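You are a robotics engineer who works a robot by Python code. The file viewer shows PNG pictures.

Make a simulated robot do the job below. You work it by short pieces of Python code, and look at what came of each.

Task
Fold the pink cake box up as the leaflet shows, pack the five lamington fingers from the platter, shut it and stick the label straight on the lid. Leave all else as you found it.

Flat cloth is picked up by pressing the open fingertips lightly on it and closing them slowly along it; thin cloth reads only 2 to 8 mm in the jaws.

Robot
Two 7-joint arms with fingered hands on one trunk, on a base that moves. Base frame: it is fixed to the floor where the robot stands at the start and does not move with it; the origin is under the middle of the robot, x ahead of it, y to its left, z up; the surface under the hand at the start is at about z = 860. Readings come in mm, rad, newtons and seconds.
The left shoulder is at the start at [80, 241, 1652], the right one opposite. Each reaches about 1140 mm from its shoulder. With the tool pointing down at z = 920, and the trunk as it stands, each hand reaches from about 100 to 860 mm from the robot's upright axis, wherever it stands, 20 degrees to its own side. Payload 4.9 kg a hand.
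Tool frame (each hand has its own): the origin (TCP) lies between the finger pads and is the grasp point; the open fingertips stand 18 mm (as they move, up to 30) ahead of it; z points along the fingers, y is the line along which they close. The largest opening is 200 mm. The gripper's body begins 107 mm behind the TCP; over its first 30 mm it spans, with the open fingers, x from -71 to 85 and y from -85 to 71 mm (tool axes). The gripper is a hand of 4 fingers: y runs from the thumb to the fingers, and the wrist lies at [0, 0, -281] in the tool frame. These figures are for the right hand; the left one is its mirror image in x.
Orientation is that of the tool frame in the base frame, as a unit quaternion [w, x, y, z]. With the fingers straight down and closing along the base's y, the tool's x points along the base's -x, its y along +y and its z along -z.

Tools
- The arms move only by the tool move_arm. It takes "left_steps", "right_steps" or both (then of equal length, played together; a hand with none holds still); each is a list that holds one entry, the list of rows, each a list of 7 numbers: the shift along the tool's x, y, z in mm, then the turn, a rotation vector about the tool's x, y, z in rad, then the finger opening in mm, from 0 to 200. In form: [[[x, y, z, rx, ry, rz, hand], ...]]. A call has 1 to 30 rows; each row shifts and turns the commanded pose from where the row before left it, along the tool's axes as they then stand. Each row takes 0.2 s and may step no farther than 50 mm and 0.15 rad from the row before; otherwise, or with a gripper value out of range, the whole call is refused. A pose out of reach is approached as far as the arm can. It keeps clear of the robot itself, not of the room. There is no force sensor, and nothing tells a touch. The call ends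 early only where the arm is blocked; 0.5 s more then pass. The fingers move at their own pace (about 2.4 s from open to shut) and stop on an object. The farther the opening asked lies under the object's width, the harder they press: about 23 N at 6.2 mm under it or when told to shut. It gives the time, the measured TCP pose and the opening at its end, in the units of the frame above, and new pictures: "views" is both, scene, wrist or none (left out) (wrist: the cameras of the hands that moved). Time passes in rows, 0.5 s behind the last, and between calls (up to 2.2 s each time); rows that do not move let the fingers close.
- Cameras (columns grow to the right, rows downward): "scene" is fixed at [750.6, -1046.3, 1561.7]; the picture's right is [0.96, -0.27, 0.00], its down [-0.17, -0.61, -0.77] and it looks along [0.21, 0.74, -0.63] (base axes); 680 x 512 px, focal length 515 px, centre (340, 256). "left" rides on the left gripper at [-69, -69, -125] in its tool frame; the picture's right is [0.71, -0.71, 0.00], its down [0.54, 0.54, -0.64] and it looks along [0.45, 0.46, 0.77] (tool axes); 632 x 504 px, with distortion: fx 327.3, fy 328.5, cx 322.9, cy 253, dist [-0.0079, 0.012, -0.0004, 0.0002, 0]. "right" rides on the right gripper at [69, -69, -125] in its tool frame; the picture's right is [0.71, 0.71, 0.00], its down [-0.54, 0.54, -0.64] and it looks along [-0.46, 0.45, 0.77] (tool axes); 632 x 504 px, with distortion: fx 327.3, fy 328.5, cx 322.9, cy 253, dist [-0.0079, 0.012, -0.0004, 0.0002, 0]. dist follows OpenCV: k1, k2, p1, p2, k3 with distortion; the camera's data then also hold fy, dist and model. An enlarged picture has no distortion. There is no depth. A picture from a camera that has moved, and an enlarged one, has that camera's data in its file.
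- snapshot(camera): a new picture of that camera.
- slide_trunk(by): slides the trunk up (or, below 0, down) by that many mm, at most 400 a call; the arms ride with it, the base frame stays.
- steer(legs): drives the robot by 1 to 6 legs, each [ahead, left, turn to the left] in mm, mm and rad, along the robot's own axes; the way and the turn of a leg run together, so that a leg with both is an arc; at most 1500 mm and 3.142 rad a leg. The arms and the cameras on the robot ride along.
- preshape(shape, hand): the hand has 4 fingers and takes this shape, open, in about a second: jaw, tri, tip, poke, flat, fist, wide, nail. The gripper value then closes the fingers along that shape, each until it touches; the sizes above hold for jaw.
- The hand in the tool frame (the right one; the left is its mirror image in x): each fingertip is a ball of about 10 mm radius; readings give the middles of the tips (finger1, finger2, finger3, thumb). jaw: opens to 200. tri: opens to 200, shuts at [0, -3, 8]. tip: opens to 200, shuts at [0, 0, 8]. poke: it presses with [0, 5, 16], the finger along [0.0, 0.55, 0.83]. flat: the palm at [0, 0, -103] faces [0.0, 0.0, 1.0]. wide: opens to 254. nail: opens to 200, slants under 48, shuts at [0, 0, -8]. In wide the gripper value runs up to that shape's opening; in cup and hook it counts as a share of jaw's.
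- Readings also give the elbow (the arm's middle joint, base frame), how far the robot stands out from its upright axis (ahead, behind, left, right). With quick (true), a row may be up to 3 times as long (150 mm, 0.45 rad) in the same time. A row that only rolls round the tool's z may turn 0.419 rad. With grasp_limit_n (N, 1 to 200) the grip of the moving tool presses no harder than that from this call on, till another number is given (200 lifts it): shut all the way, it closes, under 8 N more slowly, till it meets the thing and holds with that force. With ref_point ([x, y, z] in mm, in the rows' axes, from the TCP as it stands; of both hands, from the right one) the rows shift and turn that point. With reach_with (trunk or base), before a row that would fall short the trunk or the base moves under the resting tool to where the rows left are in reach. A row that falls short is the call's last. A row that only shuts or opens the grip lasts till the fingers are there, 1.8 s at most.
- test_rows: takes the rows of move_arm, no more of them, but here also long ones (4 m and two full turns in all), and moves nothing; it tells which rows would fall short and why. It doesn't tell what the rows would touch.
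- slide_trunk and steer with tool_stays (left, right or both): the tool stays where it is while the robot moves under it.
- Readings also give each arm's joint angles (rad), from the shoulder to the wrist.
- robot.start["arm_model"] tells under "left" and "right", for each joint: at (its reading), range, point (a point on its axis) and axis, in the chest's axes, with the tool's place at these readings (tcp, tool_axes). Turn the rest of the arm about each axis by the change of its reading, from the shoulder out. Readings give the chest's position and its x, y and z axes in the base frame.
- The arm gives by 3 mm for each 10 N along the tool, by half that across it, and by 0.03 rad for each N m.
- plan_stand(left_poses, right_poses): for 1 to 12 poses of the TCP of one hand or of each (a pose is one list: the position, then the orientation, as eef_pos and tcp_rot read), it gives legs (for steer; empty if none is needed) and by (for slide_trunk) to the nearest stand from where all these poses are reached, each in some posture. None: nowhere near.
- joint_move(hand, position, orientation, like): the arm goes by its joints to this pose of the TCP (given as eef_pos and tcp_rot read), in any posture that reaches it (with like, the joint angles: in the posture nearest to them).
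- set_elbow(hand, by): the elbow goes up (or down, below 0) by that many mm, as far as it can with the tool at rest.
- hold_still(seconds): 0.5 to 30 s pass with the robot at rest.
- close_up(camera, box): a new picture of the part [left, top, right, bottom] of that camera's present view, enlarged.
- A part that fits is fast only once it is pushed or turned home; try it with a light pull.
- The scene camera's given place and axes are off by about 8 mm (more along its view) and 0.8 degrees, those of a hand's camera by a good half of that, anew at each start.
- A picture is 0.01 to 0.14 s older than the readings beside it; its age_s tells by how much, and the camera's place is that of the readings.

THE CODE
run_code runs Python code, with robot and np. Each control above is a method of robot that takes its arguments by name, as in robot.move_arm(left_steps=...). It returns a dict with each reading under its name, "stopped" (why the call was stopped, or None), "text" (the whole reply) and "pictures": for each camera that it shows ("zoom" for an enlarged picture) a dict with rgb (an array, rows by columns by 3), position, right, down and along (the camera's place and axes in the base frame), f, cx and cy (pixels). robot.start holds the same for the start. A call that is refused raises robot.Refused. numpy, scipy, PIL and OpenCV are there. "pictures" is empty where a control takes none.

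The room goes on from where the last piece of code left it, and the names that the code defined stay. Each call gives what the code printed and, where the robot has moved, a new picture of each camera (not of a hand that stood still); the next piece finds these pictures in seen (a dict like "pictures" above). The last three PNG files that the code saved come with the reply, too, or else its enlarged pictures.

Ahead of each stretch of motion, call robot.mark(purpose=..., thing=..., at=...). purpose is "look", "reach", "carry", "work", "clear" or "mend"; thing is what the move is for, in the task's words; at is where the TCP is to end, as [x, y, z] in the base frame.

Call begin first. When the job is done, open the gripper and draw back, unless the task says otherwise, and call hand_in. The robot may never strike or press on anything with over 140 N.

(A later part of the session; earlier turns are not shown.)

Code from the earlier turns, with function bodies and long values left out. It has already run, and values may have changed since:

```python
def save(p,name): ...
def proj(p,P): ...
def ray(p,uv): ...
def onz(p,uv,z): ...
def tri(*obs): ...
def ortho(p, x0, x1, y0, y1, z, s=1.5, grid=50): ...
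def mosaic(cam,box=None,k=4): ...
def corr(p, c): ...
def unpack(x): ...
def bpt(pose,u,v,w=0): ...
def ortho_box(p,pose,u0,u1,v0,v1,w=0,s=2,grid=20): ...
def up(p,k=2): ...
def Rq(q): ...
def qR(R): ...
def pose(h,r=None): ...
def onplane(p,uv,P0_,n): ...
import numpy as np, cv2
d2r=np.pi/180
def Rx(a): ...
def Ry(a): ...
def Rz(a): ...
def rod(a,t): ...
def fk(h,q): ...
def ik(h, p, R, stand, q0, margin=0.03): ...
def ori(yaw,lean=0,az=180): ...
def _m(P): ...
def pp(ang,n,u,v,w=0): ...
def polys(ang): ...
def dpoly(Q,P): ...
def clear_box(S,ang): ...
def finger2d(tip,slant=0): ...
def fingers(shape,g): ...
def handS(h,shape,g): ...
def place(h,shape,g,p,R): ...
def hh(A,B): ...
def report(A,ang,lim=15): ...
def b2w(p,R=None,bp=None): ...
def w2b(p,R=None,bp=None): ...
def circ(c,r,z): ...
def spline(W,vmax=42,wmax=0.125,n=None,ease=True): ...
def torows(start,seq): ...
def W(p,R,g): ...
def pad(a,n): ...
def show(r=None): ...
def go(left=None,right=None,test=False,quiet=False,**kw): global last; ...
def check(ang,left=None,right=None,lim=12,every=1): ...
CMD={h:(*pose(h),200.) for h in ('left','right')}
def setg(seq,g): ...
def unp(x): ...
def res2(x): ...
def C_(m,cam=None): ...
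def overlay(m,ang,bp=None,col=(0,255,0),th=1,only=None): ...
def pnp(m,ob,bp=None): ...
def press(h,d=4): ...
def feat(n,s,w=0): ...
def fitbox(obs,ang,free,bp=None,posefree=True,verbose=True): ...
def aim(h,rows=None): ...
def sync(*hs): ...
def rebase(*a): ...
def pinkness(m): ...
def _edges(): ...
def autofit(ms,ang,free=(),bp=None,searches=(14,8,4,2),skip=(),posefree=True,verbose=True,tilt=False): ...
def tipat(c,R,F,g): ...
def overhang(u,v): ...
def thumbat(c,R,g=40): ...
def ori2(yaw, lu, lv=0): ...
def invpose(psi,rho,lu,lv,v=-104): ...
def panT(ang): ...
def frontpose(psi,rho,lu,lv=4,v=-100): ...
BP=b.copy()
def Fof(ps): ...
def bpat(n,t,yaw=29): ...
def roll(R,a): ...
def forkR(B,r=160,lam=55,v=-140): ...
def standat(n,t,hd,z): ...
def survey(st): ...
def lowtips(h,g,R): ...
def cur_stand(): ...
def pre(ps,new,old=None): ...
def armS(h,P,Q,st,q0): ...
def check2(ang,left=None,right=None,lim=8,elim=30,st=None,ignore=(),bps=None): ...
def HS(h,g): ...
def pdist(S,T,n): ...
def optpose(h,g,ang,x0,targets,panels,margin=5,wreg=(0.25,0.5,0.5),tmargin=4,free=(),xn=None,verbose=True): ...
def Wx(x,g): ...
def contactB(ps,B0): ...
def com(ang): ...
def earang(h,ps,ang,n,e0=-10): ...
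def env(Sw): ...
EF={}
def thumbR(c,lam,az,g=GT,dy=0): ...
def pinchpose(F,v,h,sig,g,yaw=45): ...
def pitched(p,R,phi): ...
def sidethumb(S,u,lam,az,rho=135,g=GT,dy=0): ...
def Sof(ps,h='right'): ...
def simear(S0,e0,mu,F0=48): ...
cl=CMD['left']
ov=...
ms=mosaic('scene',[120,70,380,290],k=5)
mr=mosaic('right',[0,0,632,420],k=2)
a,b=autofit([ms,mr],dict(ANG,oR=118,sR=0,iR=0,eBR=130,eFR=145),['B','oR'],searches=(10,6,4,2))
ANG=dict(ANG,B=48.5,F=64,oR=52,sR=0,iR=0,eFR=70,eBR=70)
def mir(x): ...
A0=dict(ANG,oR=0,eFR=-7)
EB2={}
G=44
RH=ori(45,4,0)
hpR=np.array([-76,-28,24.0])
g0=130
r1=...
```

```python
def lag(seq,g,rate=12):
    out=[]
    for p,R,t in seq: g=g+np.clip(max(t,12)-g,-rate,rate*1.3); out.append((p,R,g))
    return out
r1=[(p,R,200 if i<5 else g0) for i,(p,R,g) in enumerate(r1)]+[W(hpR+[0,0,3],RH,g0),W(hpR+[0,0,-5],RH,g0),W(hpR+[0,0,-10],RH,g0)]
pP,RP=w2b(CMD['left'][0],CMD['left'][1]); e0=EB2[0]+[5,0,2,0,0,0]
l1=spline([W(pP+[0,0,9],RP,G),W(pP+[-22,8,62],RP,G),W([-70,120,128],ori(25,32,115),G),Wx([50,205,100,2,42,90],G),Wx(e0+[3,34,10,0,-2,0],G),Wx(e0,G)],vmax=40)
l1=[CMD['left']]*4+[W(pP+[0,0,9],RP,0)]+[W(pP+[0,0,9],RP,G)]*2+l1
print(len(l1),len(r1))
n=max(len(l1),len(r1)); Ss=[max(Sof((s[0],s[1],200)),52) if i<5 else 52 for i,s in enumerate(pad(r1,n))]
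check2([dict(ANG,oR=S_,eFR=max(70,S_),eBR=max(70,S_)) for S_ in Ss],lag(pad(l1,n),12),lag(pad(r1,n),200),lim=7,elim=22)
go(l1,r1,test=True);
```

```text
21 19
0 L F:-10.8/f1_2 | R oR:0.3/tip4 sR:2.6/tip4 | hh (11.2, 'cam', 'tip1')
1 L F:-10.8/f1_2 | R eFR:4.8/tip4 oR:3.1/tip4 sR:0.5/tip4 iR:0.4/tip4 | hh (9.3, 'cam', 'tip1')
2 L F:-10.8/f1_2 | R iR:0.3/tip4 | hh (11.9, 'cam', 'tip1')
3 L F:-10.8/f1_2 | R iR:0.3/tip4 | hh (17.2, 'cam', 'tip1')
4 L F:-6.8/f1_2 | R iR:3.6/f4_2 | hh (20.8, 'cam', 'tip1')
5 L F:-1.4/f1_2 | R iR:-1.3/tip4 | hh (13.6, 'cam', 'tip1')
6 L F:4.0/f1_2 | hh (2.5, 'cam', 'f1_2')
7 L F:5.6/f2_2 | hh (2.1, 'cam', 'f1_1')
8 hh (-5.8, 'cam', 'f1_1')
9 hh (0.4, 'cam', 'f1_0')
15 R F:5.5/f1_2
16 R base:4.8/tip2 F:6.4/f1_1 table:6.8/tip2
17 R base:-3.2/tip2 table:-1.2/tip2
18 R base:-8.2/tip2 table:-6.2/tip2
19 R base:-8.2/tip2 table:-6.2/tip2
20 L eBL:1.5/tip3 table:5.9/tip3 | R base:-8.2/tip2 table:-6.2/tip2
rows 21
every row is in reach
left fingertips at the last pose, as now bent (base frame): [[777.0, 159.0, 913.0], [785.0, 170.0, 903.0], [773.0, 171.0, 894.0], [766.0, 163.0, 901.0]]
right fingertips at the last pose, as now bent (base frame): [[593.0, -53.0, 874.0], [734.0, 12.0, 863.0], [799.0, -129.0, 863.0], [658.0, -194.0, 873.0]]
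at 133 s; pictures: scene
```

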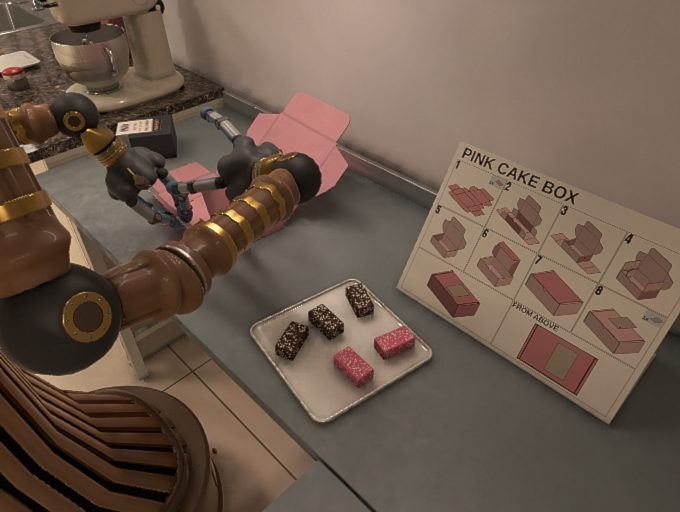

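```python
r1=spline([CMD['right'],sidethumb(100,-10,68,-92,rho=74,g=200),sidethumb(72,-14,62,-94,rho=112,g=200),sidethumb(52,-22,54,-98,rho=160,g=200),thumbR((-50,-222,156),42,-108,185),W([-78,-105,180],ori(55,24,-125),150),W([-88,-40,125],ori(46,12,-165),g0),W(hpR+[-7,0,56],ori(45,2,180),g0),W(hpR+[-1,0,14],RH,g0)],vmax=44)
r1=[(p,R,200 if i<5 else g0) for i,(p,R,g) in enumerate(r1)]+[W(hpR+[0,0,3],RH,g0),W(hpR+[0,0,-5],RH,g0),W(hpR+[0,0,-10],RH,g0)]
print(len(l1),len(r1))
n=max(len(l1),len(r1)); Ss=[max(Sof((s[0],s[1],200)),52) if i<5 else 52 for i,s in enumerate(pad(r1,n))]
check2([dict(ANG,oR=S_,eFR=max(70,S_),eBR=max(70,S_)) for S_ in Ss],lag(pad(l1,n),12),lag(pad(r1,n),200),lim=7,elim=22)
go(l1,r1,test=True);
```

```text
21 19
0 L F:-10.8/f1_2 | R oR:0.3/tip4 sR:1.8/tip4 iR:5.8/tip4 | hh (19.7, 'cam', 'tip1')
1 L F:-10.8/f1_2 | R iR:0.3/tip4
2 L F:-10.8/f1_2 | R iR:0.3/tip4
3 L F:-10.8/f1_2 | R iR:3.1/tip4
4 L F:-6.8/f1_2
5 L F:-1.4/f1_2
6 L F:4.0/f1_2
7 L F:5.6/f2_2
8 hh (22.7, 'cam', 'f1_1')
9 hh (12.2, 'cam', 'f1_1')
15 R F:5.5/f1_2
16 R base:4.8/tip2 F:6.4/f1_1 table:6.8/tip2
17 R base:-3.2/tip2 table:-1.2/tip2
18 R base:-8.2/tip2 table:-6.2/tip2
19 R base:-8.2/tip2 table:-6.2/tip2
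20 L eBL:1.5/tip3 table:5.9/tip3 | R base:-8.2/tip2 table:-6.2/tip2
rows 21
every row is in reach
left fingertips at the last pose, as now bent (base frame): [[777.0, 159.0, 913.0], [785.0, 170.0, 903.0], [773.0, 171.0, 894.0], [766.0, 163.0, 901.0]]
right fingertips at the last pose, as now bent (base frame): [[593.0, -53.0, 874.0], [734.0, 12.0, 863.0], [799.0, -129.0, 863.0], [658.0, -194.0, 873.0]]
at 133 s; pictures: scene
```

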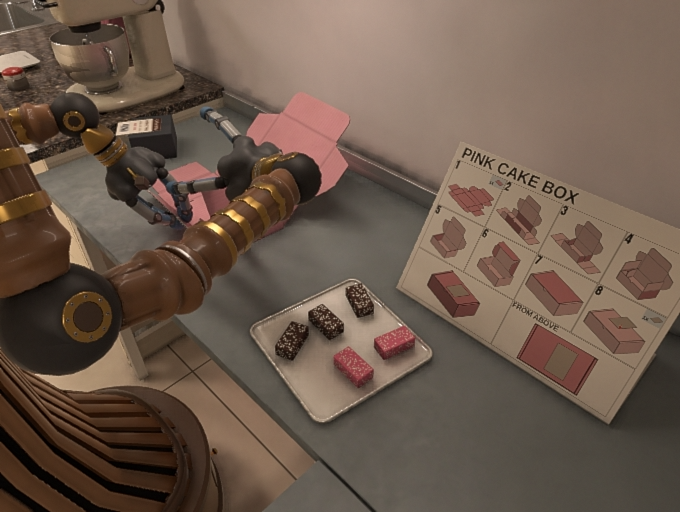

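```python
r1=spline([CMD['right'],sidethumb(100,-10,68,-92,rho=74,g=200),sidethumb(72,-14,62,-94,rho=112,g=200),sidethumb(52,-22,54,-98,rho=162,g=200),thumbR((-45,-226,158),42,-108,185),W([-78,-105,180],ori(55,24,-125),150),W([-88,-40,125],ori(46,12,-165),g0),W(hpR+[-8,0,56],ori(45,2,180),g0),W(hpR+[-2,0,14],RH,g0)],n=20)
r1=[(p,R,200 if i<6 else g0) for i,(p,R,g) in enumerate(r1)]+[W(hpR+[0,0,3],RH,g0),W(hpR+[0,0,-5],RH,g0),W(hpR+[0,0,-10],RH,g0)]
l1=spline([W(pP+[1,0,8],RP,G),W(pP+[-22,8,62],RP,G),W([-70,120,128],ori(25,32,115),G),Wx([50,205,100,2,42,90],G),Wx(e0+[3,34,10,0,-2,0],G)],vmax=38)
l1=[CMD['left']]*3+[W(pP+[1,0,8],RP,0)]+[W(pP+[1,0,8],RP,G)]*3+l1
n=max(len(l1),len(r1))
print(min(hh(place('left','jaw',a_[2],a_[0],a_[1]),place('right','jaw',b_[2],b_[0],b_[1])) for a_,b_ in list(zip(lag(pad(l1,n),12),lag(pad(r1,n),200)))[1:]))
robot.mark(purpose='reach',thing='base and left back ear of the cake box',at=[float(x) for x in l1[-1][0]])
go(l1,r1)
ms=mosaic('scene',[90,60,380,310],k=4); mr=mosaic('right',[0,0,632,420],k=2); ml=mosaic('left',[0,0,632,420],k=2)
a,b=autofit([ms,mr,ml],ANG,['B','F','oR'],searches=(12,8,4,2))
overlay(ms,a,b).save('a.png'); overlay(ml,a,b).save('b.png')
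```

```text
(27.6, 'cam', 'tip1')
TEXT ["left joints allow a turn about the tool's z of: [2.618, -3.491]", "right joints allow a turn about the tool's z of: [3.142, -3.142]"]
left box [105.3 213.6  53. ] err [ 0.2 -0.4 -0.5] rot [ 0.  -0.1 -0.5] g 43.1 q [0.052, 0.311, 0.248, 1.232, 0.674, -1.843, -0.332]
   tips [[-31.5, 0.5, 7.8], [-0.5, 32.0, 8.6], [32.0, 0.1, 9.2], [-0.4, -32.1, 9.3]]
right box [-73.4 -24.4  22.8] err [0.9 4.4 8.8] rot [ 0.9 -1.9 -0.4] g 129.8 q [-1.435, -0.188, 0.801, 1.869, 0.161, -1.759, -0.019]
   tips [[75.0, 0.3, 8.4], [0.1, 72.1, 7.7], [-73.9, -1.1, 7.8], [0.3, -75.0, 8.0]]
t 139.1 stopped None base [309.4, -260.7, 0.525] chest [307.9, -256.7, 1583.0]
shift [-0.3 -2.9 -0.9] pose [753.1 -37.3] 24.04 {'B': (41.2, 0.1), 'F': (65.4, 1.1), 'oR': (53.1, 0.2)} n [148, 0, 21] rms 0.47 camerr [[ 0.  -0.  -0. ]
 [ 0.  -0.   0. ]
 [ 1.9 -0.4 -1.1]]
at 139 s; pictures: scene, right, left, a.png, b.png
```

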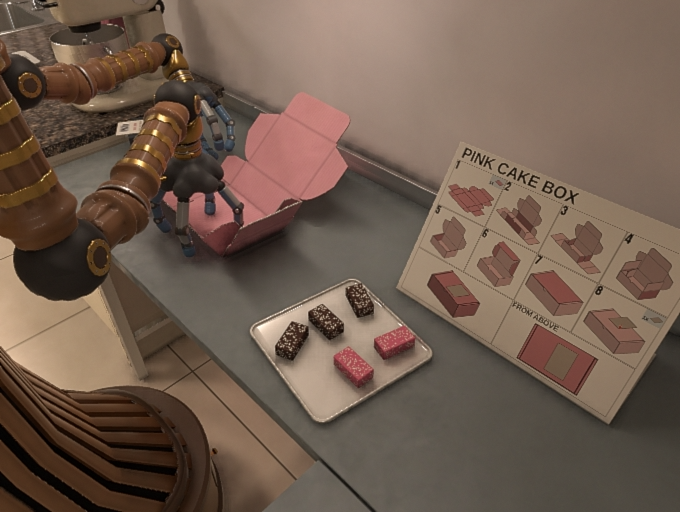

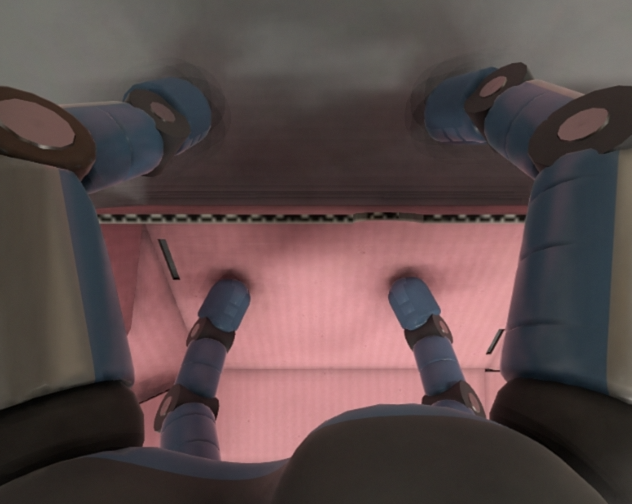

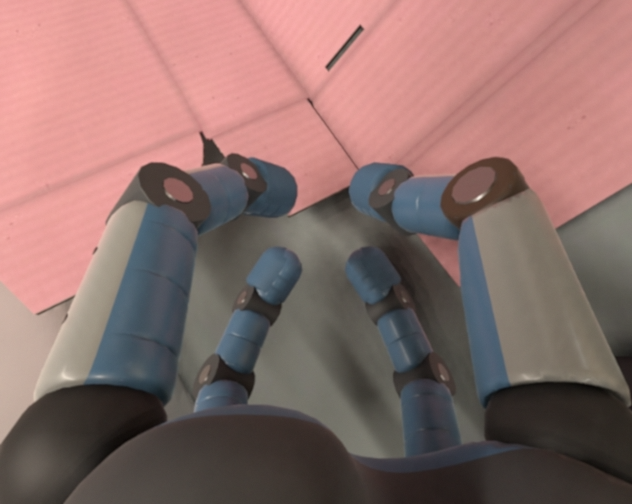

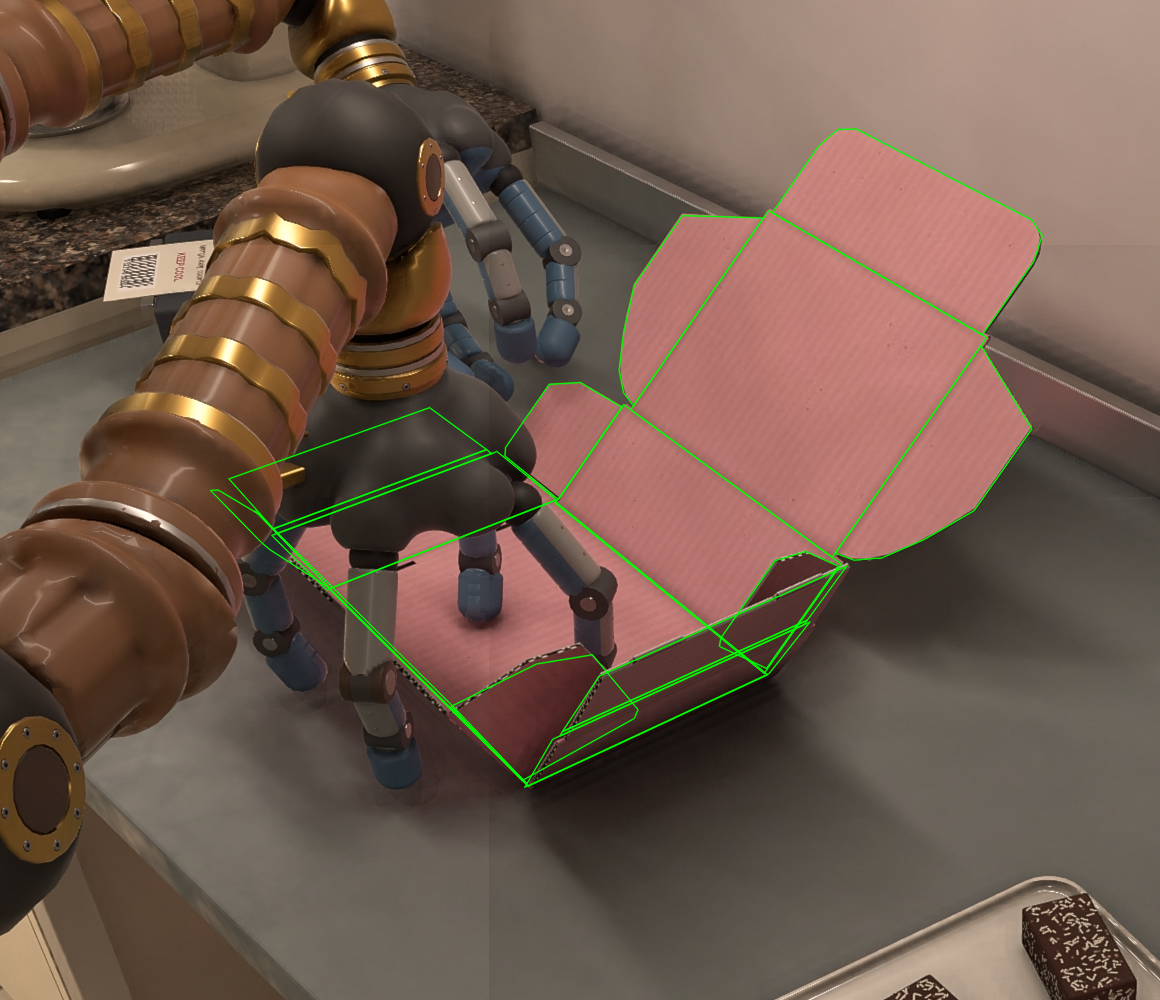

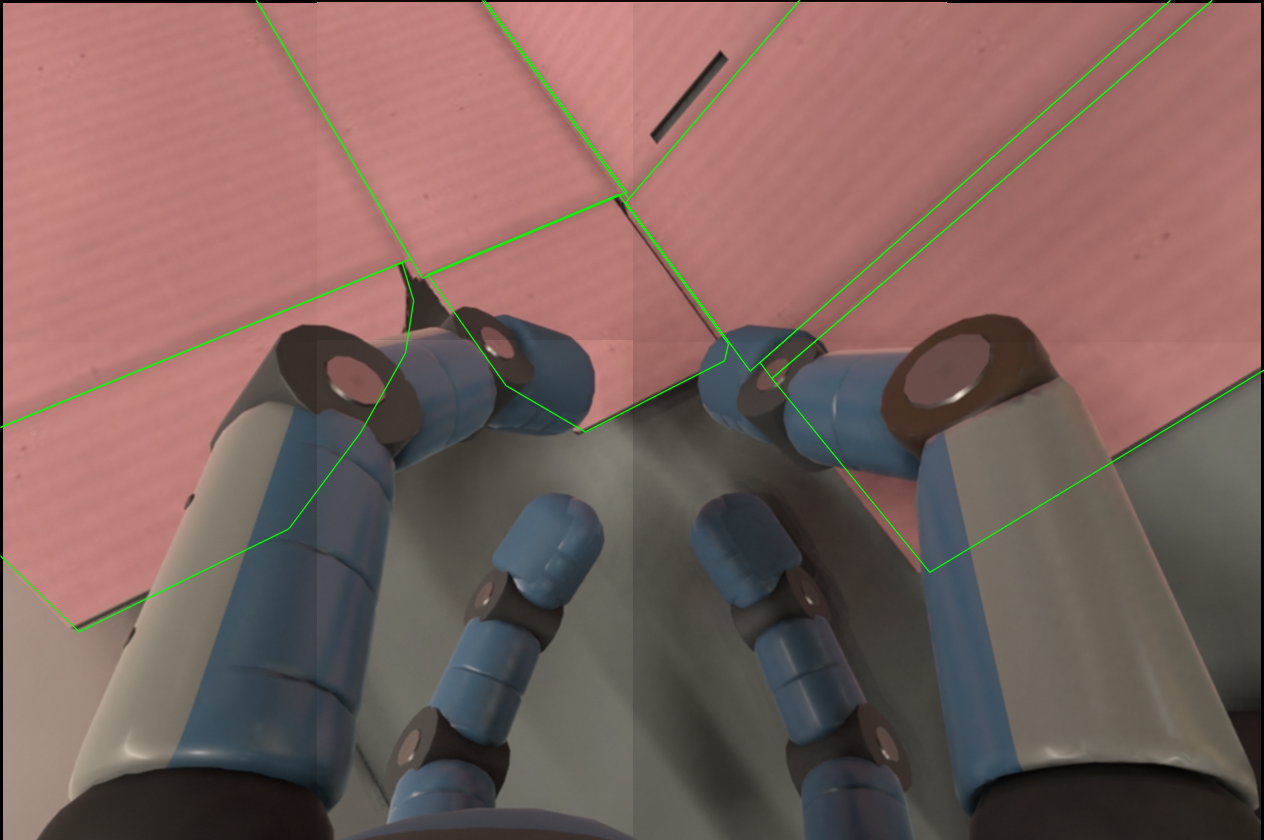

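```python
BP[:]=b; BP[:2]+=[-.5,.7]; ANG=dict(a); print('com',com(ANG))
A0=dict(ANG,oR=0,eFR=-7); EB2={}
for e,B,yaw,lam,az,hh_,s_ in ((0,43,-4,48,-88,134,-170),(25,52,10,48,-88,128,-168),(55,49,30,50,-90,122,-168),(90,46,45,52,-95,120,-168),(115,44,45,52,-104,120,-168),(136,43,40,50,-114,120,-169)):
    an=dict(A0,B=B,eBR=e); R=ori(yaw,lam,az); S,N=place('right','jaw',G,np.zeros(3),R); x0=np.r_[pp(an,'eBR',hh_,s_,-14)-S[N.index('tip2'),:3],yaw,lam,az]
    EB2[e]=mir(optpose('right',G,an,x0,[('tip2','eBR',(hh_,s_,-13),(.5,.6,1))],['eBR','flR','B','lid','eFR','oR','iR'],free=[('tip2','eBR'),('f2_2','eBR'),('tip3','eBR'),('f3_2','eBR')],margin=6,wreg=(.5,1,1)))
e0=EB2[0]+[5,0,0,0,0,0]
sw=spline([CMD['left'],Wx(e0+[2,14,0,0,0,0],G),Wx(e0,G)]+[Wx(EB2[e],G) for e in list(EB2)[1:]],vmax=21)
PUSH=('tip2','f2_2'); es=[earang('left',s,ANG,'eBL') if i>1 else 0 for i,s in enumerate(sw)]; print(es)
check2([dict(ANG,eBL=e) for e in es],sw,None,lim=6,elim=25)
EFL={e:mir(EF[e]) for e in EF}; f0=EFL[-7]+[-9,0,4,0,0,0]
out=spline([sw[-1],Wx(EB2[90]+[-6,8,2,0,0,6],30),Wx([2,214,58,-48,50,112],16),Wx([-85,236,50,-50,50,124],16),Wx(f0+[-6,28,3,0,0,0],16),Wx(f0,16)],vmax=38)
out=[(p,R,G if i<2 else 16) for i,(p,R,g) in enumerate(out)]
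sw2=spline([Wx(f0,16)]+[Wx(EFL[e],16) for e in list(EFL)[1:]],vmax=22)
check2(dict(ANG,eBL=66),lag(out,G),None,lim=6,elim=25)
PUSH=('tip','f1','f2','f3','f4'); es=[earang('left',s,ANG,'eFL') for s in sw2]; print(es)
check2([dict(ANG,eFL=e,eBL=66) for e in es],sw2,None,lim=5,elim=25)
go(left=sw+out+sw2,test=True);
```

```text
com [65.9  4.7 50.6]
[ 102. -180.   41.   -2.   48.  -87.] {'tip1': [138.0, -153.0, 24.0], 'tip2': [142.0, -175.0, -15.0], 'tip3': [103.0, -196.0, -8.0], 'tip4': [98.0, -174.0, 31.0]} {'eBR': (-0.6, 'f2_2'), 'table': (3.8, 'tip3')}
[  70. -180.   49.   10.   48.  -88.] {'tip1': [123.0, -171.0, 30.0], 'tip2': [129.0, -169.0, -15.0], 'tip3': [92.0, -193.0, -22.0], 'tip4': [85.0, -195.0, 23.0]} {'eBR': (-0.5, 'f2_2')}
[  51. -171.   51.   30.   50.  -90.] {'tip1': [100.0, -196.0, 15.0], 'tip2': [122.0, -168.0, -13.0], 'tip3': [89.0, -173.0, -44.0], 'tip4': [67.0, -201.0, -15.0]} {'eBR': (0.5, 'tip2')}
[  45. -147.   55.   45.   52.  -95.] {'tip1': [87.0, -200.0, -12.0], 'tip2': [120.0, -170.0, -14.0], 'tip3': [95.0, -144.0, -42.0], 'tip4': [62.0, -175.0, -40.0]} {'eBR': (1.0, 'tip2')}
[  49. -122.   51.   45.   52. -104.] {'tip1': [82.0, -192.0, -20.0], 'tip2': [120.0, -168.0, -13.0], 'tip3': [99.0, -131.0, -27.0], 'tip4': [61.0, -155.0, -34.0]} {'eBR': (0.5, 'tip2')}
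[  54. -101.   46.   40.   50. -114.] {'tip1': [81.0, -190.0, -22.0], 'tip2': [120.0, -169.0, -13.0], 'tip3': [99.0, -129.0, -16.0], 'tip4': [60.0, -150.0, -25.0]} {'eBR': (0.5, 'tip2')}
[0, 0, np.float64(-1.0), np.float64(22.0), np.float64(35.0), np.float64(43.0), np.float64(50.0), np.float64(58.0), np.float64(68.0), np.float64(80.0), np.float64(94.0), np.float64(113.0), np.float64(128.0), np.float64(135.0)]
1 L table:3.9/tip3
2 L eBL:-0.8/tip3 table:3.9/tip3
3 L eBL:0.9/f2_2
4 L eBL:0.7/f2_2 disp:21/palm
5 L eBL:1.1/f2_2 disp:19/palm
6 L eBL:0.8/tip2 disp:18/palm
7 L eBL:0.7/tip2 disp:19/palm
8 L eBL:0.4/tip2 disp:25/palm
9 L eBL:0.0/tip2
10 L eBL:0.7/tip2
11 L eBL:0.3/tip2
12 L eBL:0.7/tip2
13 L eBL:0.5/tip2
rows 14
0 L eBL:-9.6/tip3
1 L eBL:-4.1/f2_2
2 L eBL:-0.2/tip2
3 L disp:17/palm
4 L disp:19/palm
10 L eFL:5.8/tip3
rows 11
[np.float64(-5.0), np.float64(10.0), np.float64(28.0), np.float64(44.0), np.float64(55.0), np.float64(68.0), np.float64(85.0), np.float64(102.0), np.float64(119.0), np.float64(135.0), np.float64(142.0)]
0 L eFL:1.0/tip2
1 L eFL:0.1/tip2
2 L eFL:0.5/tip2
3 L eFL:0.9/tip2
4 L eFL:0.1/tip2
5 L eFL:0.8/tip2
6 L eFL:1.0/tip2
7 L eFL:0.6/tip1
8 L eFL:0.1/tip1
9 L eFL:0.8/tip1
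10 L eFL:0.2/tip1
rows 11
every row is in reach
left fingertips at the last pose, as now bent (base frame): [[657.0, 7.0, 931.0], [700.0, 15.0, 922.0], [688.0, 42.0, 888.0], [644.0, 33.0, 897.0]]
at 139 s; pictures: scene
```

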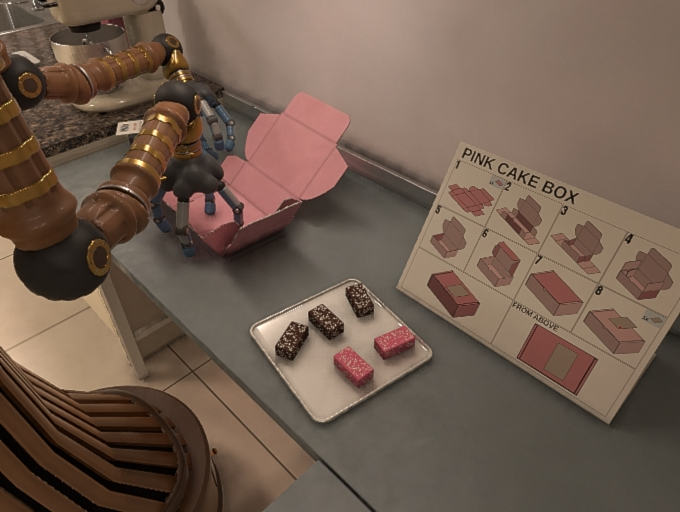

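```python
sw=spline([CMD['left'],Wx(e0+[2,16,1,0,0,0],G),Wx(e0+[0,2,0,0,0,0],G)]+[Wx(EB2[e],G) for e in list(EB2)[1:]],vmax=21)
robot.mark(purpose='work',thing='left back ear of the cake box',at=[float(x) for x in sw[-1][0]])
go(left=sw,quiet=True)
ml=mosaic('left',[0,0,632,420],k=1.5); save(ml,'a.png'); show()
```

```text
TEXT ["left joints allow a turn about the tool's z of: [1.92, -3.84]"]
left box [ 53.9 100.3  47.8] err [ 0.2 -0.3  1.9] rot [-0.1 -0.3 -0.4] g 42.8 q [-0.068, -0.086, 0.12, 1.646, 0.871, -1.372, -0.962]
   tips [[-31.5, 0.5, 7.8], [-3.3, 34.0, 9.4], [32.0, 0.1, 9.2], [-0.4, -32.1, 9.3]]
right box [-71.2 -25.8  21.9] err [1.8 2.6 7.9] rot [ 1.1 -1.9 -1. ] g 131.3 q [-1.433, -0.188, 0.801, 1.868, 0.161, -1.756, -0.014]
   tips [[75.0, 0.3, 8.4], [-1.0, 76.7, 8.2], [-74.0, -0.8, 8.2], [0.3, -75.0, 8.0]]
t 142.4 stopped None base [309.4, -260.7, 0.525] chest [306.9, -257.2, 1582.1]
at 143 s; pictures: scene, left, a.png
```

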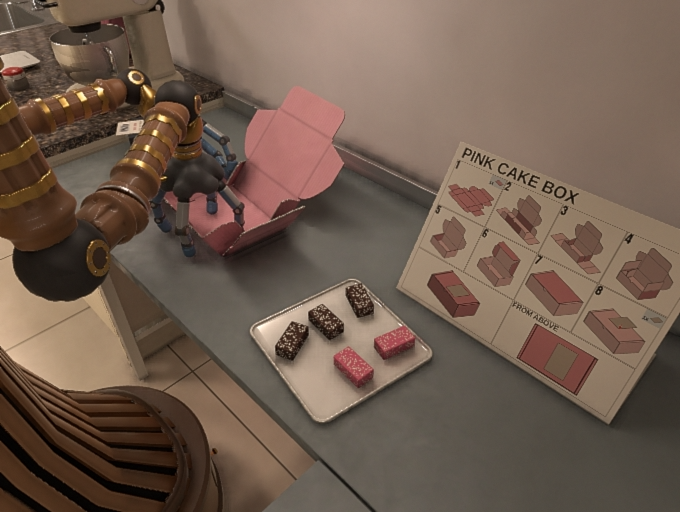

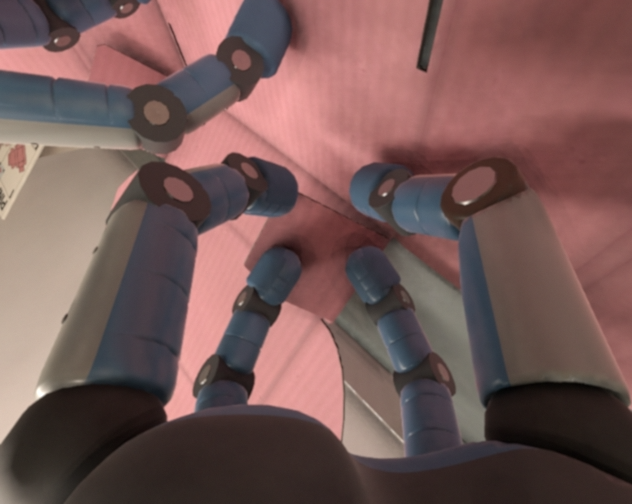

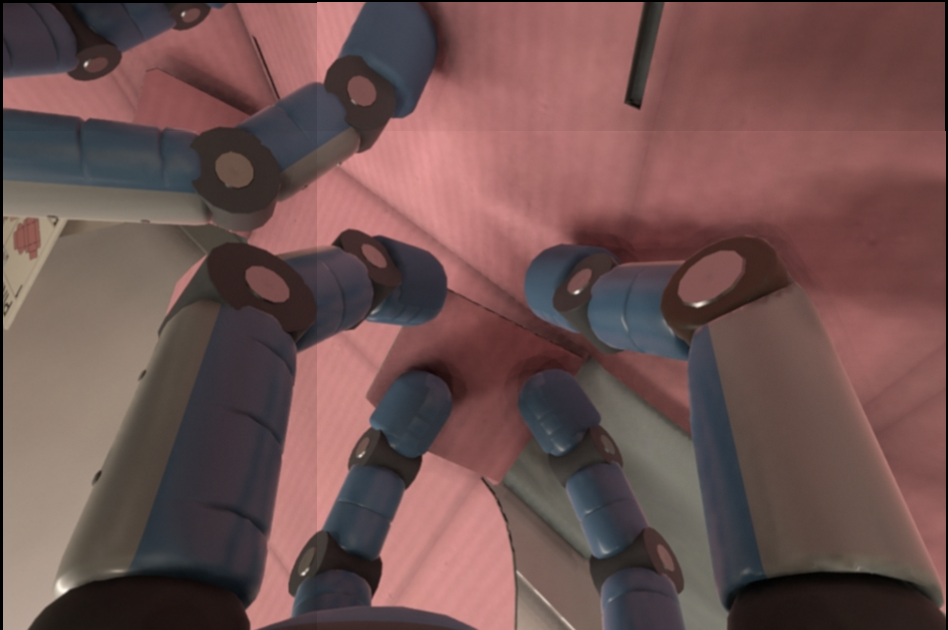

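```python
out=spline([CMD['left'],Wx(EB2[90]+[-6,8,2,0,0,6],30),Wx([2,214,58,-48,50,112],16),Wx([-85,236,50,-50,50,124],16),Wx(f0+[-6,28,3,0,0,0],16),Wx(f0,16)],vmax=38)
out=[(p,R,G if i<2 else 16) for i,(p,R,g) in enumerate(out)]
robot.mark(purpose='work',thing='left front ear of the cake box',at=[float(x) for x in sw2[-1][0]])
go(left=out+sw2)
ms=mosaic('scene',[90,60,380,310],k=4); ml=mosaic('left',[0,0,632,420],k=2)
a,b=autofit([ms,ml],dict(ANG,B=48,eBL=66,eFL=138,F=62),['B','oR','F'],searches=(12,8,4,2))
overlay(ms,a,b).save('a.png')
```

```text
TEXT ["left joints allow a turn about the tool's z of: [2.094, -3.84]"]
left box [-47.3  93.7  54.8] err [-1.6 -0.9  1.7] rot [ 0.1 -0.2 -0.4] g 16.4 q [-0.063, 0.059, 0.103, 1.513, 0.791, -1.969, -0.888]
   tips [[-18.2, 0.2, 7.9], [-0.6, 18.6, 7.7], [17.7, -0.2, 7.8], [0.1, -17.8, 7.5]]
right box [-71.7 -23.7  22.8] err [0.5 4.3 8.8] rot [ 1.  -2.  -0.5] g 130.8 q [-1.435, -0.188, 0.801, 1.869, 0.159, -1.756, -0.021]
   tips [[75.0, 0.3, 8.4], [0.2, 74.1, 7.9], [-76.2, -0.2, 7.8], [0.3, -75.0, 8.0]]
t 148.1 stopped None base [309.4, -260.7, 0.525] chest [307.7, -257.5, 1581.8]
shift [ 2.9 -1.1 -0.9] pose [755.5 -37.7] 23.1 {'B': (46.9, 0.2), 'oR': (49.1, 0.2), 'F': (65.6, 0.4)} n [166, 40] rms 0.5 camerr [[ 0.  -0.  -0. ]
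 [ 0.7 -2.2 -1.1]]
at 148 s; pictures: scene, left, a.png
```

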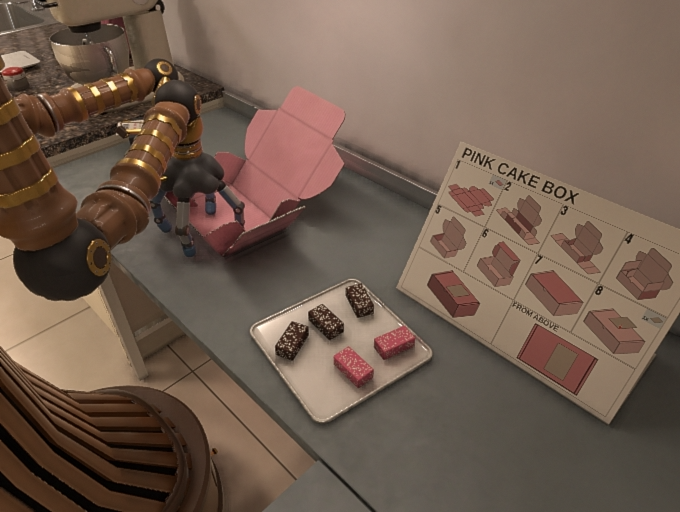

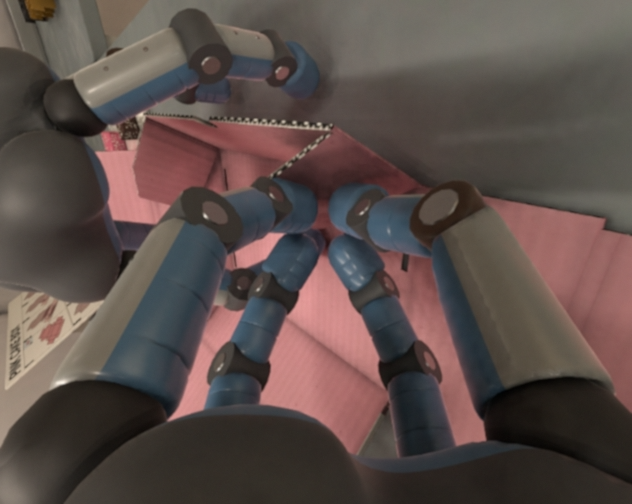

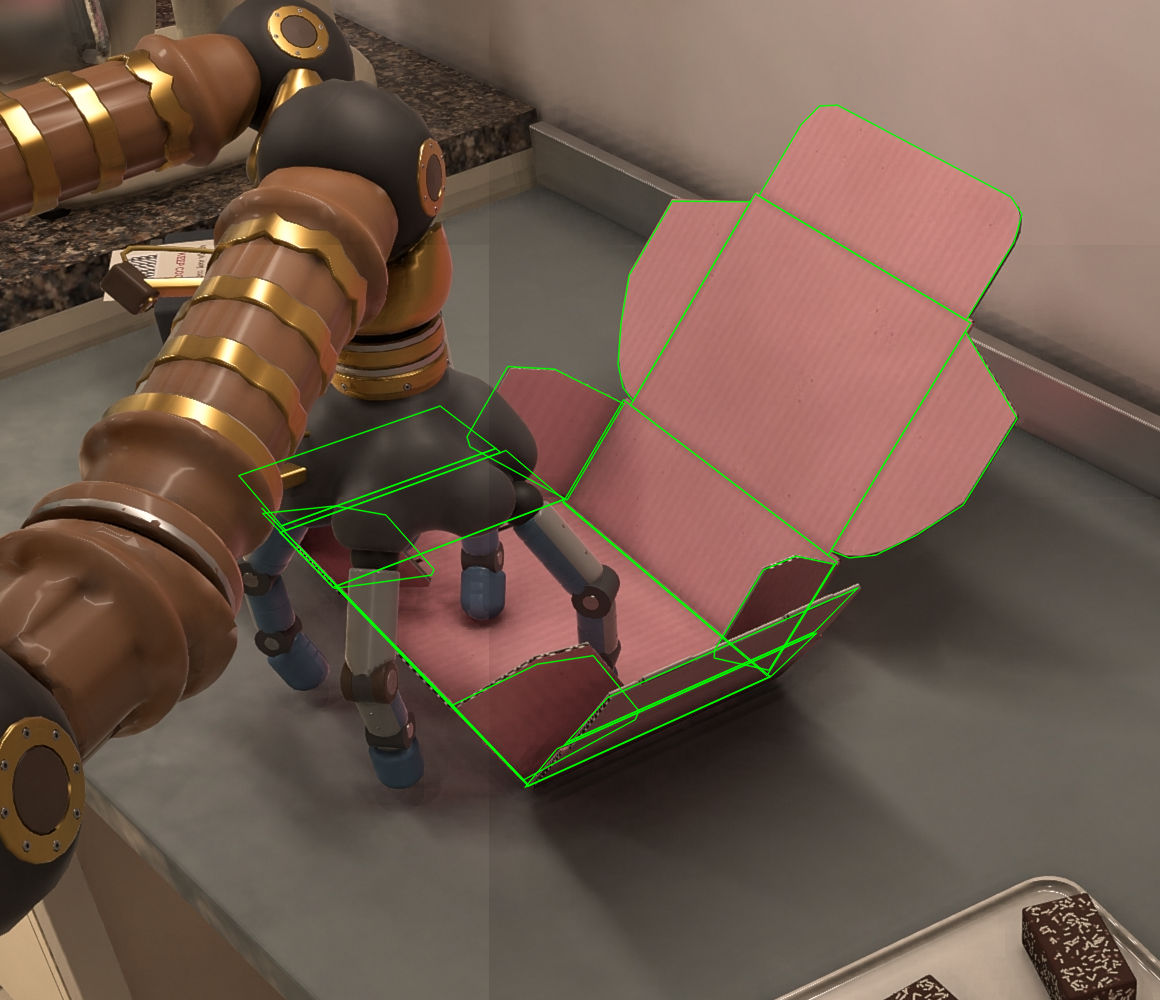

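```python
BP[:]=b; ANG=dict(a,F=65,eFL=64,eBL=66,eFR=66,eBR=70)
thumbL=thumbR
back=spline([CMD['left'],Wx(EFL[90]+[2,8,2,0,0,0],16),Wx([-48,196,72,-54,53,104],40),thumbL((-96,250,45),62,110,200),thumbL((-99,255,24),66,112,200)],vmax=26)
back=[(p,R,16 if i<4 else 200) for i,(p,R,g) in enumerate(back)]
pP,RP,_=pinchpose(65,-18,37,12,0); print(pP)
pR,RR=w2b(CMD['right'][0],CMD['right'][1])
mvR=spline([CMD['right'],W(pR+[0,0,24],RR,130),W([-86,-25,50],ori2(45,13,4),100),W(pP+[-2,0,5],RP,0),W(pP,RP,0)],vmax=11,wmax=0.07)
mvR=[(p,R,130 if i<3 else 0) for i,(p,R,g) in enumerate(mvR)]; mvR=[CMD['right']]*4+pad(mvR,16)
n=max(len(back),len(mvR)); print(len(back),len(mvR))
lb=lag(pad(back,n),16); es=[max(earang('left',s,ANG,'eFL'),64) for s in lb]
check2([dict(ANG,eFL=e) for e in es],lb,lag(pad(mvR,n),130),lim=6,elim=25,ignore=('r:base','r:table'))
go(back,mvR,test=True);
```

```text
[-95.2 -19.7  39.6]
12 20
0 L eFL:0.3/tip1
1 L eFL:0.4/tip1
2 L eFL:0.2/tip1
3 L eFL:0.7/tip1
4 L eFL:3.8/tip1
5 R F:5.3/f4_1
6 R F:4.7/f4_2
7 R F:1.7/f4_2
8 R F:0.4/f4_2
9 R F:-0.6/f1_2
10 R F:-1.7/f1_2
11 R F:-2.7/f1_2
12 R F:-3.4/f1_2
13 R F:-3.1/f1_2
14 R F:-2.5/f1_2
15 R F:-2.6/f1_2
16 R F:-4.0/f1_2
17 R F:-4.2/f3_2
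18 R F:-4.2/f3_2
19 R F:-4.2/f3_2
rows 20
every row is in reach
left fingertips at the last pose, as now bent (base frame): [[583.0, 114.0, 986.0], [601.0, 121.0, 1003.0], [608.0, 139.0, 986.0], [591.0, 132.0, 970.0]]
right fingertips at the last pose, as now bent (base frame): [[609.0, -62.0, 882.0], [698.0, -26.0, 927.0], [748.0, -117.0, 907.0], [658.0, -154.0, 862.0]]
at 148 s; pictures: scene
```

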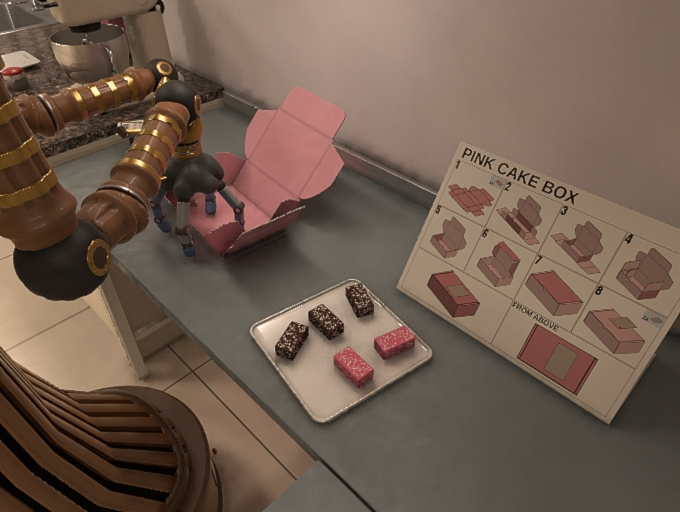

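```python
lr=lag(pad(mvR,n),130)
for i in (4,6,8,10,12):
    p,R=w2b(lr[i][0],lr[i][1]); S,N=place('right','jaw',lr[i][2],p,R); T=panT(ANG); d=pdist(S,T,'F'); j=d.argmin()
    print(i,lr[i][2],np.round(p),N[j],np.round(S[j]),round(d[j],1),np.round(S[N.index('tip4')]),np.round(pp(ANG,'F',-152,0)))
print(mvR[4][2],CMD['right'][2],finger2d((60,8)))
```

```text
4 130.0 [-76. -26.  19.] f4_1 [-130.  -87.   66.   13.] 8.2 [-127.  -81.   15.   10.] [-107.    0.   68.]
6 130.0 [-76. -26.  37.] f4_2 [-123.  -79.   58.   12.] 4.7 [-127.  -81.   32.   10.] [-107.    0.   68.]
8 106.0 [-78. -26.  44.] f4_2 [-120.  -70.   60.   12.] 0.4 [-121.  -72.   34.   10.] [-107.    0.   68.]
10 82.0 [-82. -26.  49.] f1_2 [-119.    7.   64.   12.] -1.7 [-117.  -62.   34.   10.] [-107.    0.   68.]
12 58.0 [-87. -24.  50.] f1_2 [-117.   -1.   63.   12.] -3.4 [-112.  -51.   33.   10.] [-107.    0.   68.]
130 130 [array([  55., -111.]), array([ 81.8, -50.7]), array([ 56.7, -18.3]), array([60.,  8.])]
at 148 s; pictures: none, as the robot has not moved
```

```python
mvR=[W(pR+[0,0,10],RR,130),W(pR+[-2,0,24],RR,130)]+spline([W(pR+[-2,0,24],RR,130),W([-92,-23,54],ori2(45,16,4),100),W(pP+[-6,-1,13],RP,0)],n=5,ease=False)
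mvR+=[mvR[-1]]+spline([mvR[-1],W(pP,RP,0)],n=4,ease=False)
mvR=[(p,R,130 if i<3 else 0) for i,(p,R,g) in enumerate(mvR)]; mvR=[CMD['right']]*4+pad(mvR,15)
n=max(len(back),len(mvR))
check2(ANG,None,lag(pad(mvR,n),130),lim=6,elim=25,ignore=('r:base',))
```

```text
0 R table:-6.2/tip2
1 R table:-6.2/tip2
2 R table:-6.2/tip2
3 R table:-6.2/tip2
4 R table:3.8/tip2
14 R F:3.6/f2_2
15 R F:-0.6/f3_2
16 R F:-4.2/f3_2
17 R F:-4.2/f3_2
18 R F:-4.2/f3_2
rows 19
at 148 s; pictures: none, as the robot has not moved
```

```python
robot.mark(purpose='reach',thing='front wall and left side panel of the cake box',at=[float(x) for x in back[-1][0]])
go(back,mvR,grasp_limit_n=200)
ms=mosaic('scene',[90,60,380,310],k=4); mr=mosaic('right',[0,0,632,420],k=2); ml=mosaic('left',[0,0,632,420],k=2)
a,b=autofit([ms,mr,ml],ANG,['B','F','oR','eFL','eBL'],searches=(12,8,4,2))
overlay(ms,a,b).save('a.png'); overlay(ml,a,b).save('b.png')
```

```text
TEXT ["left joints allow a turn about the tool's z of: [1.396, -4.712]", "right joints allow a turn about the tool's z of: [3.316, -3.665]"]
left box [-84.7 222.3 128.6] err [-0.5  2.   0.9] rot [-0.  -0.1 -0.3] g 199.8 q [0.166, -0.234, 0.344, 1.812, 1.225, -1.798, -1.653]
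   tips [[-110.7, -0.3, 7.7], [-0.2, 109.1, 9.7], [109.7, -0.1, 8.3], [0.3, -110.4, 8.3]]
right box [-94.4 -17.2  39.5] err [-0.2  2.6 -0.1] rot [-0.  0.  0.] g 16.3 q [-1.447, -0.546, 0.443, 2.1, -0.105, -1.241, 0.408]
   tips [[25.8, 0.6, 8.0], [0.0, 19.6, 7.8], [-24.7, 0.6, 8.7], [0.5, -14.2, 8.3]]
t 153.2 stopped None base [309.4, -260.7, 0.525] chest [309.1, -257.3, 1581.6]
shift [ 0.1  0.5 -0.1] pose [755.6 -37.1] 22.98 {'B': (46.8, 0.1), 'F': (63.7, 0.3), 'oR': (49.3, 0.1), 'eFL': (69.4, 2.0), 'eBL': (68.5, 0.4)} n [164, 69, 205] rms 0.43 camerr [[ 0.  -0.  -0. ]
 [-0.5 -0.4 -0.9]
 [ 0.2 -0.4 -4. ]]
at 153 s; pictures: scene, right, left, a.png, b.png
```

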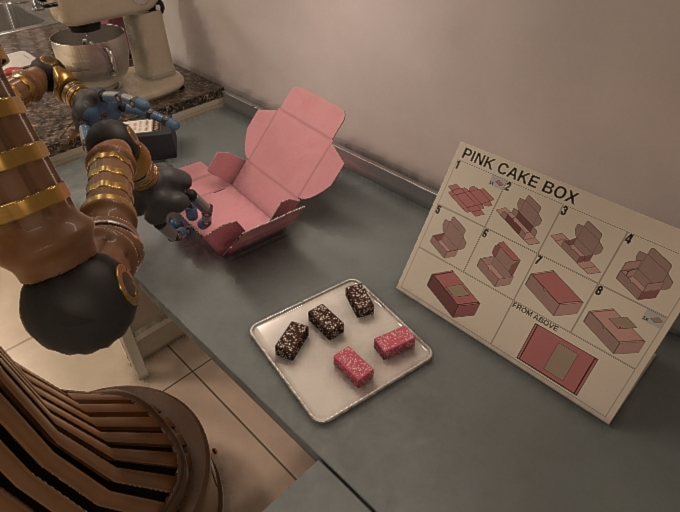

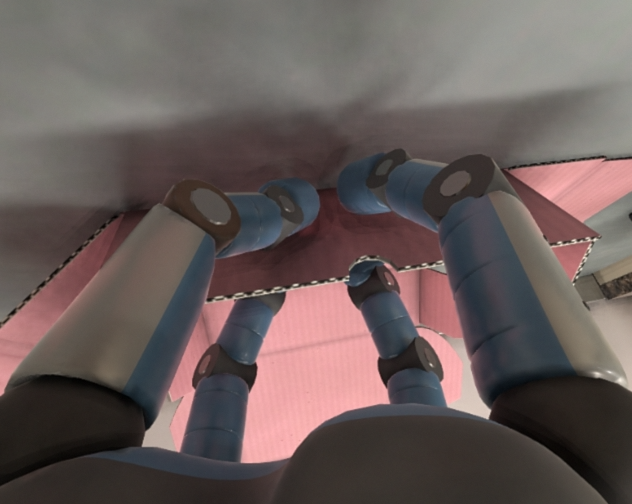

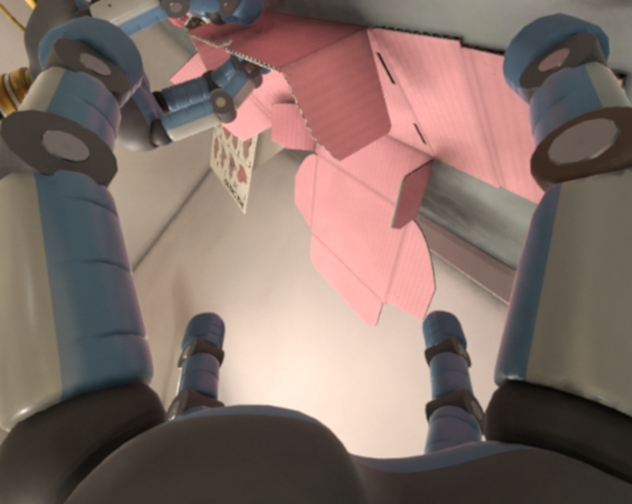

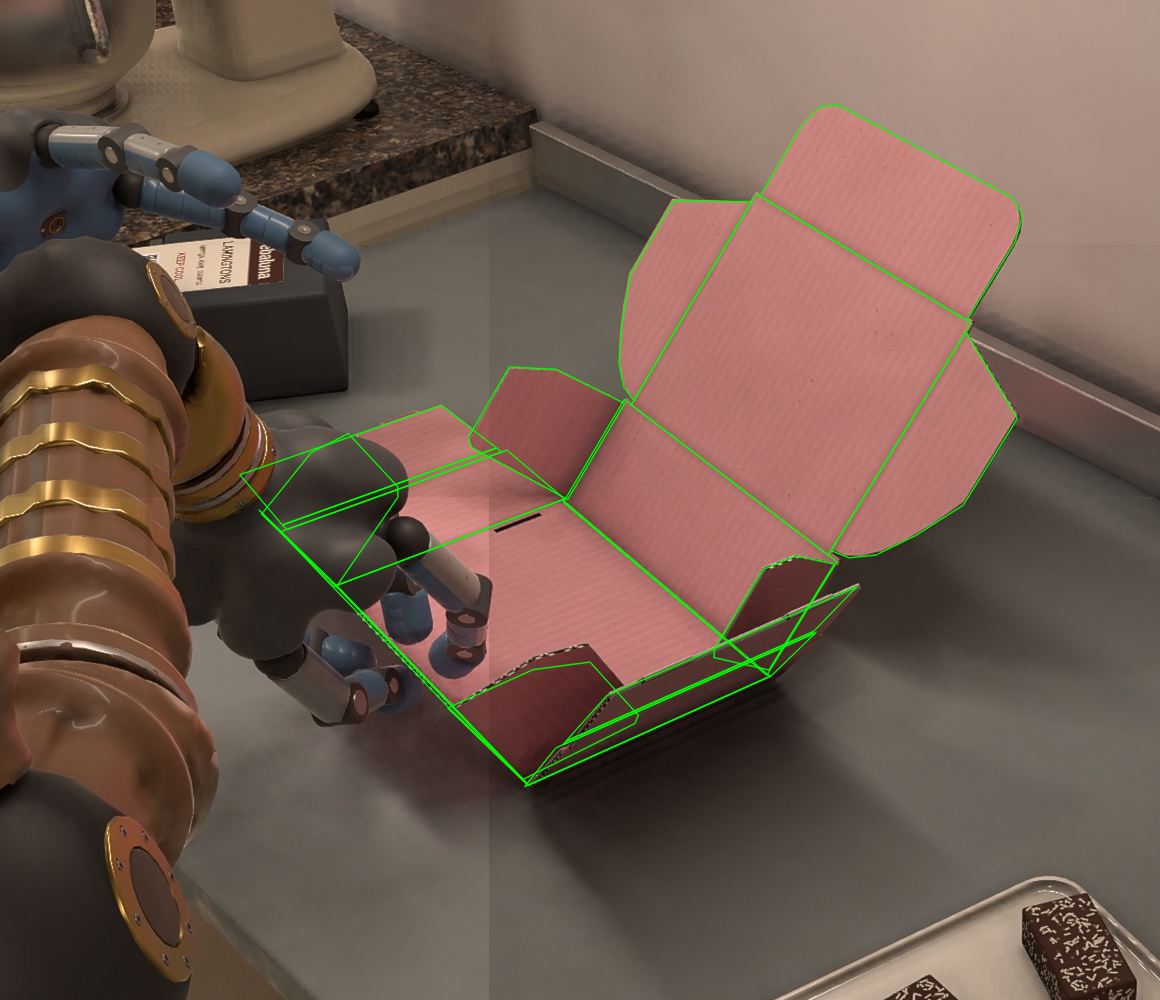

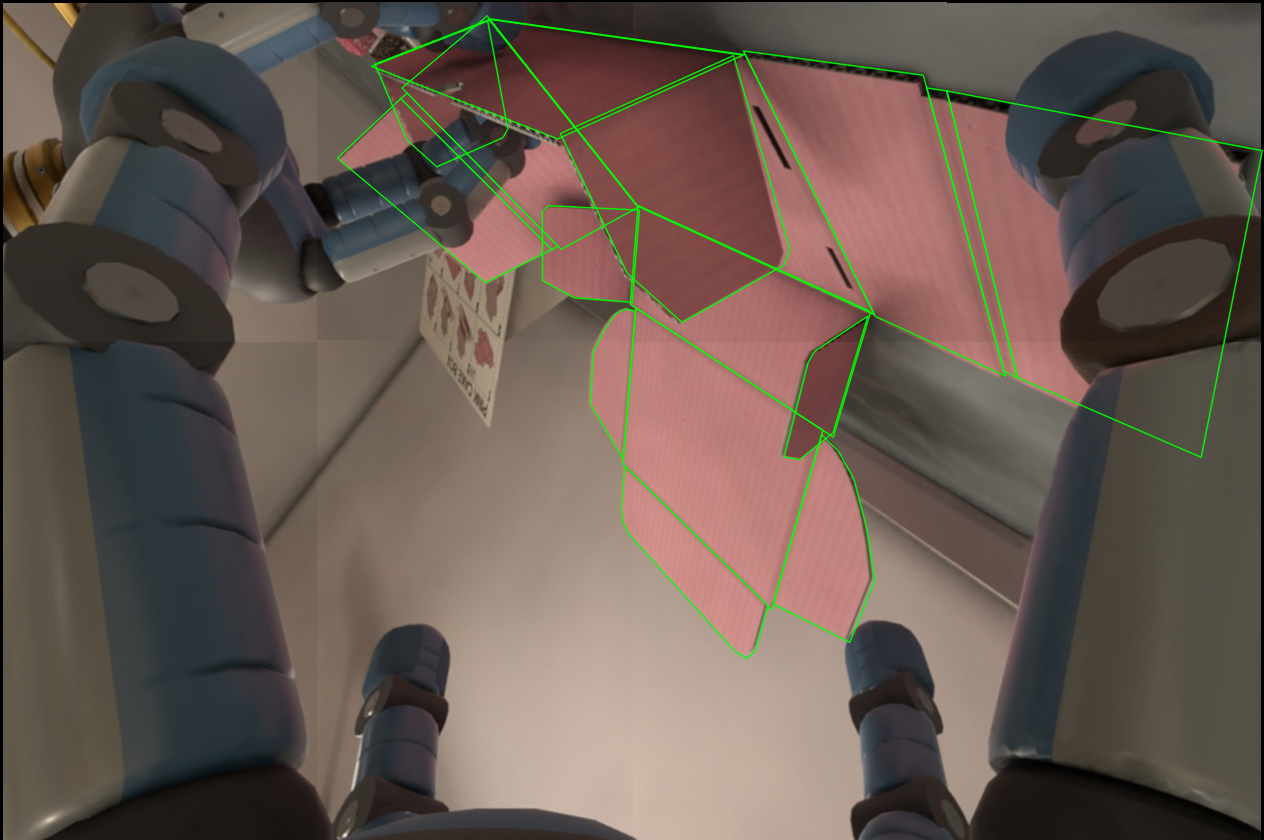

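```python
BP[:]=b; ANG=dict(a,eFR=72)
pP,RP=w2b(CMD['right'][0],CMD['right'][1]); print(pP)
phis=[0,0,2,7,13,16.5,17,17,17,17]
seqR=[W(*pitched(pP,RP,f),0) for f in phis]
seqL=spline([CMD['left'],thumbL((-97,256,14),66,112,200)],n=6,ease=False)+[thumbL(c,66,112,200) for c in [(-83,256,14),(-63,255,14),(-48,254,14),(-43,253,14.5)]]
def sidethumbL(S,u,lam,az,rho=135,g=200):
    ps=(S-np.degrees(np.arcsin(11.5/rho)))*d2r; return thumbL((u,118+rho*np.cos(ps),-1+rho*np.sin(ps)),lam,az,g)
check2([dict(ANG,inv=f) for f in phis],seqL,setg(seqR,14),lim=6,elim=25,ignore=('r:F',))
go(seqL,seqR,test=True);
```

```text
[-95.5 -20.3  39.6]
5 L table:5.5/tip4
6 L table:5.5/tip4
7 L iL:3.3/f4_1 table:5.5/tip4
8 L iL:-2.1/f4_1 table:5.5/tip4
9 L iL:-3.5/f4_2 table:6.0/tip4
rows 10
every row is in reach
left fingertips at the last pose, as now bent (base frame): [[571.0, 70.0, 976.0], [681.0, 114.0, 1077.0], [727.0, 224.0, 977.0], [618.0, 179.0, 876.0]]
right fingertips at the last pose, as now bent (base frame): [[672.0, -74.0, 943.0], [700.0, -67.0, 946.0], [716.0, -90.0, 940.0], [690.0, -94.0, 938.0]]
at 153 s; pictures: scene
```

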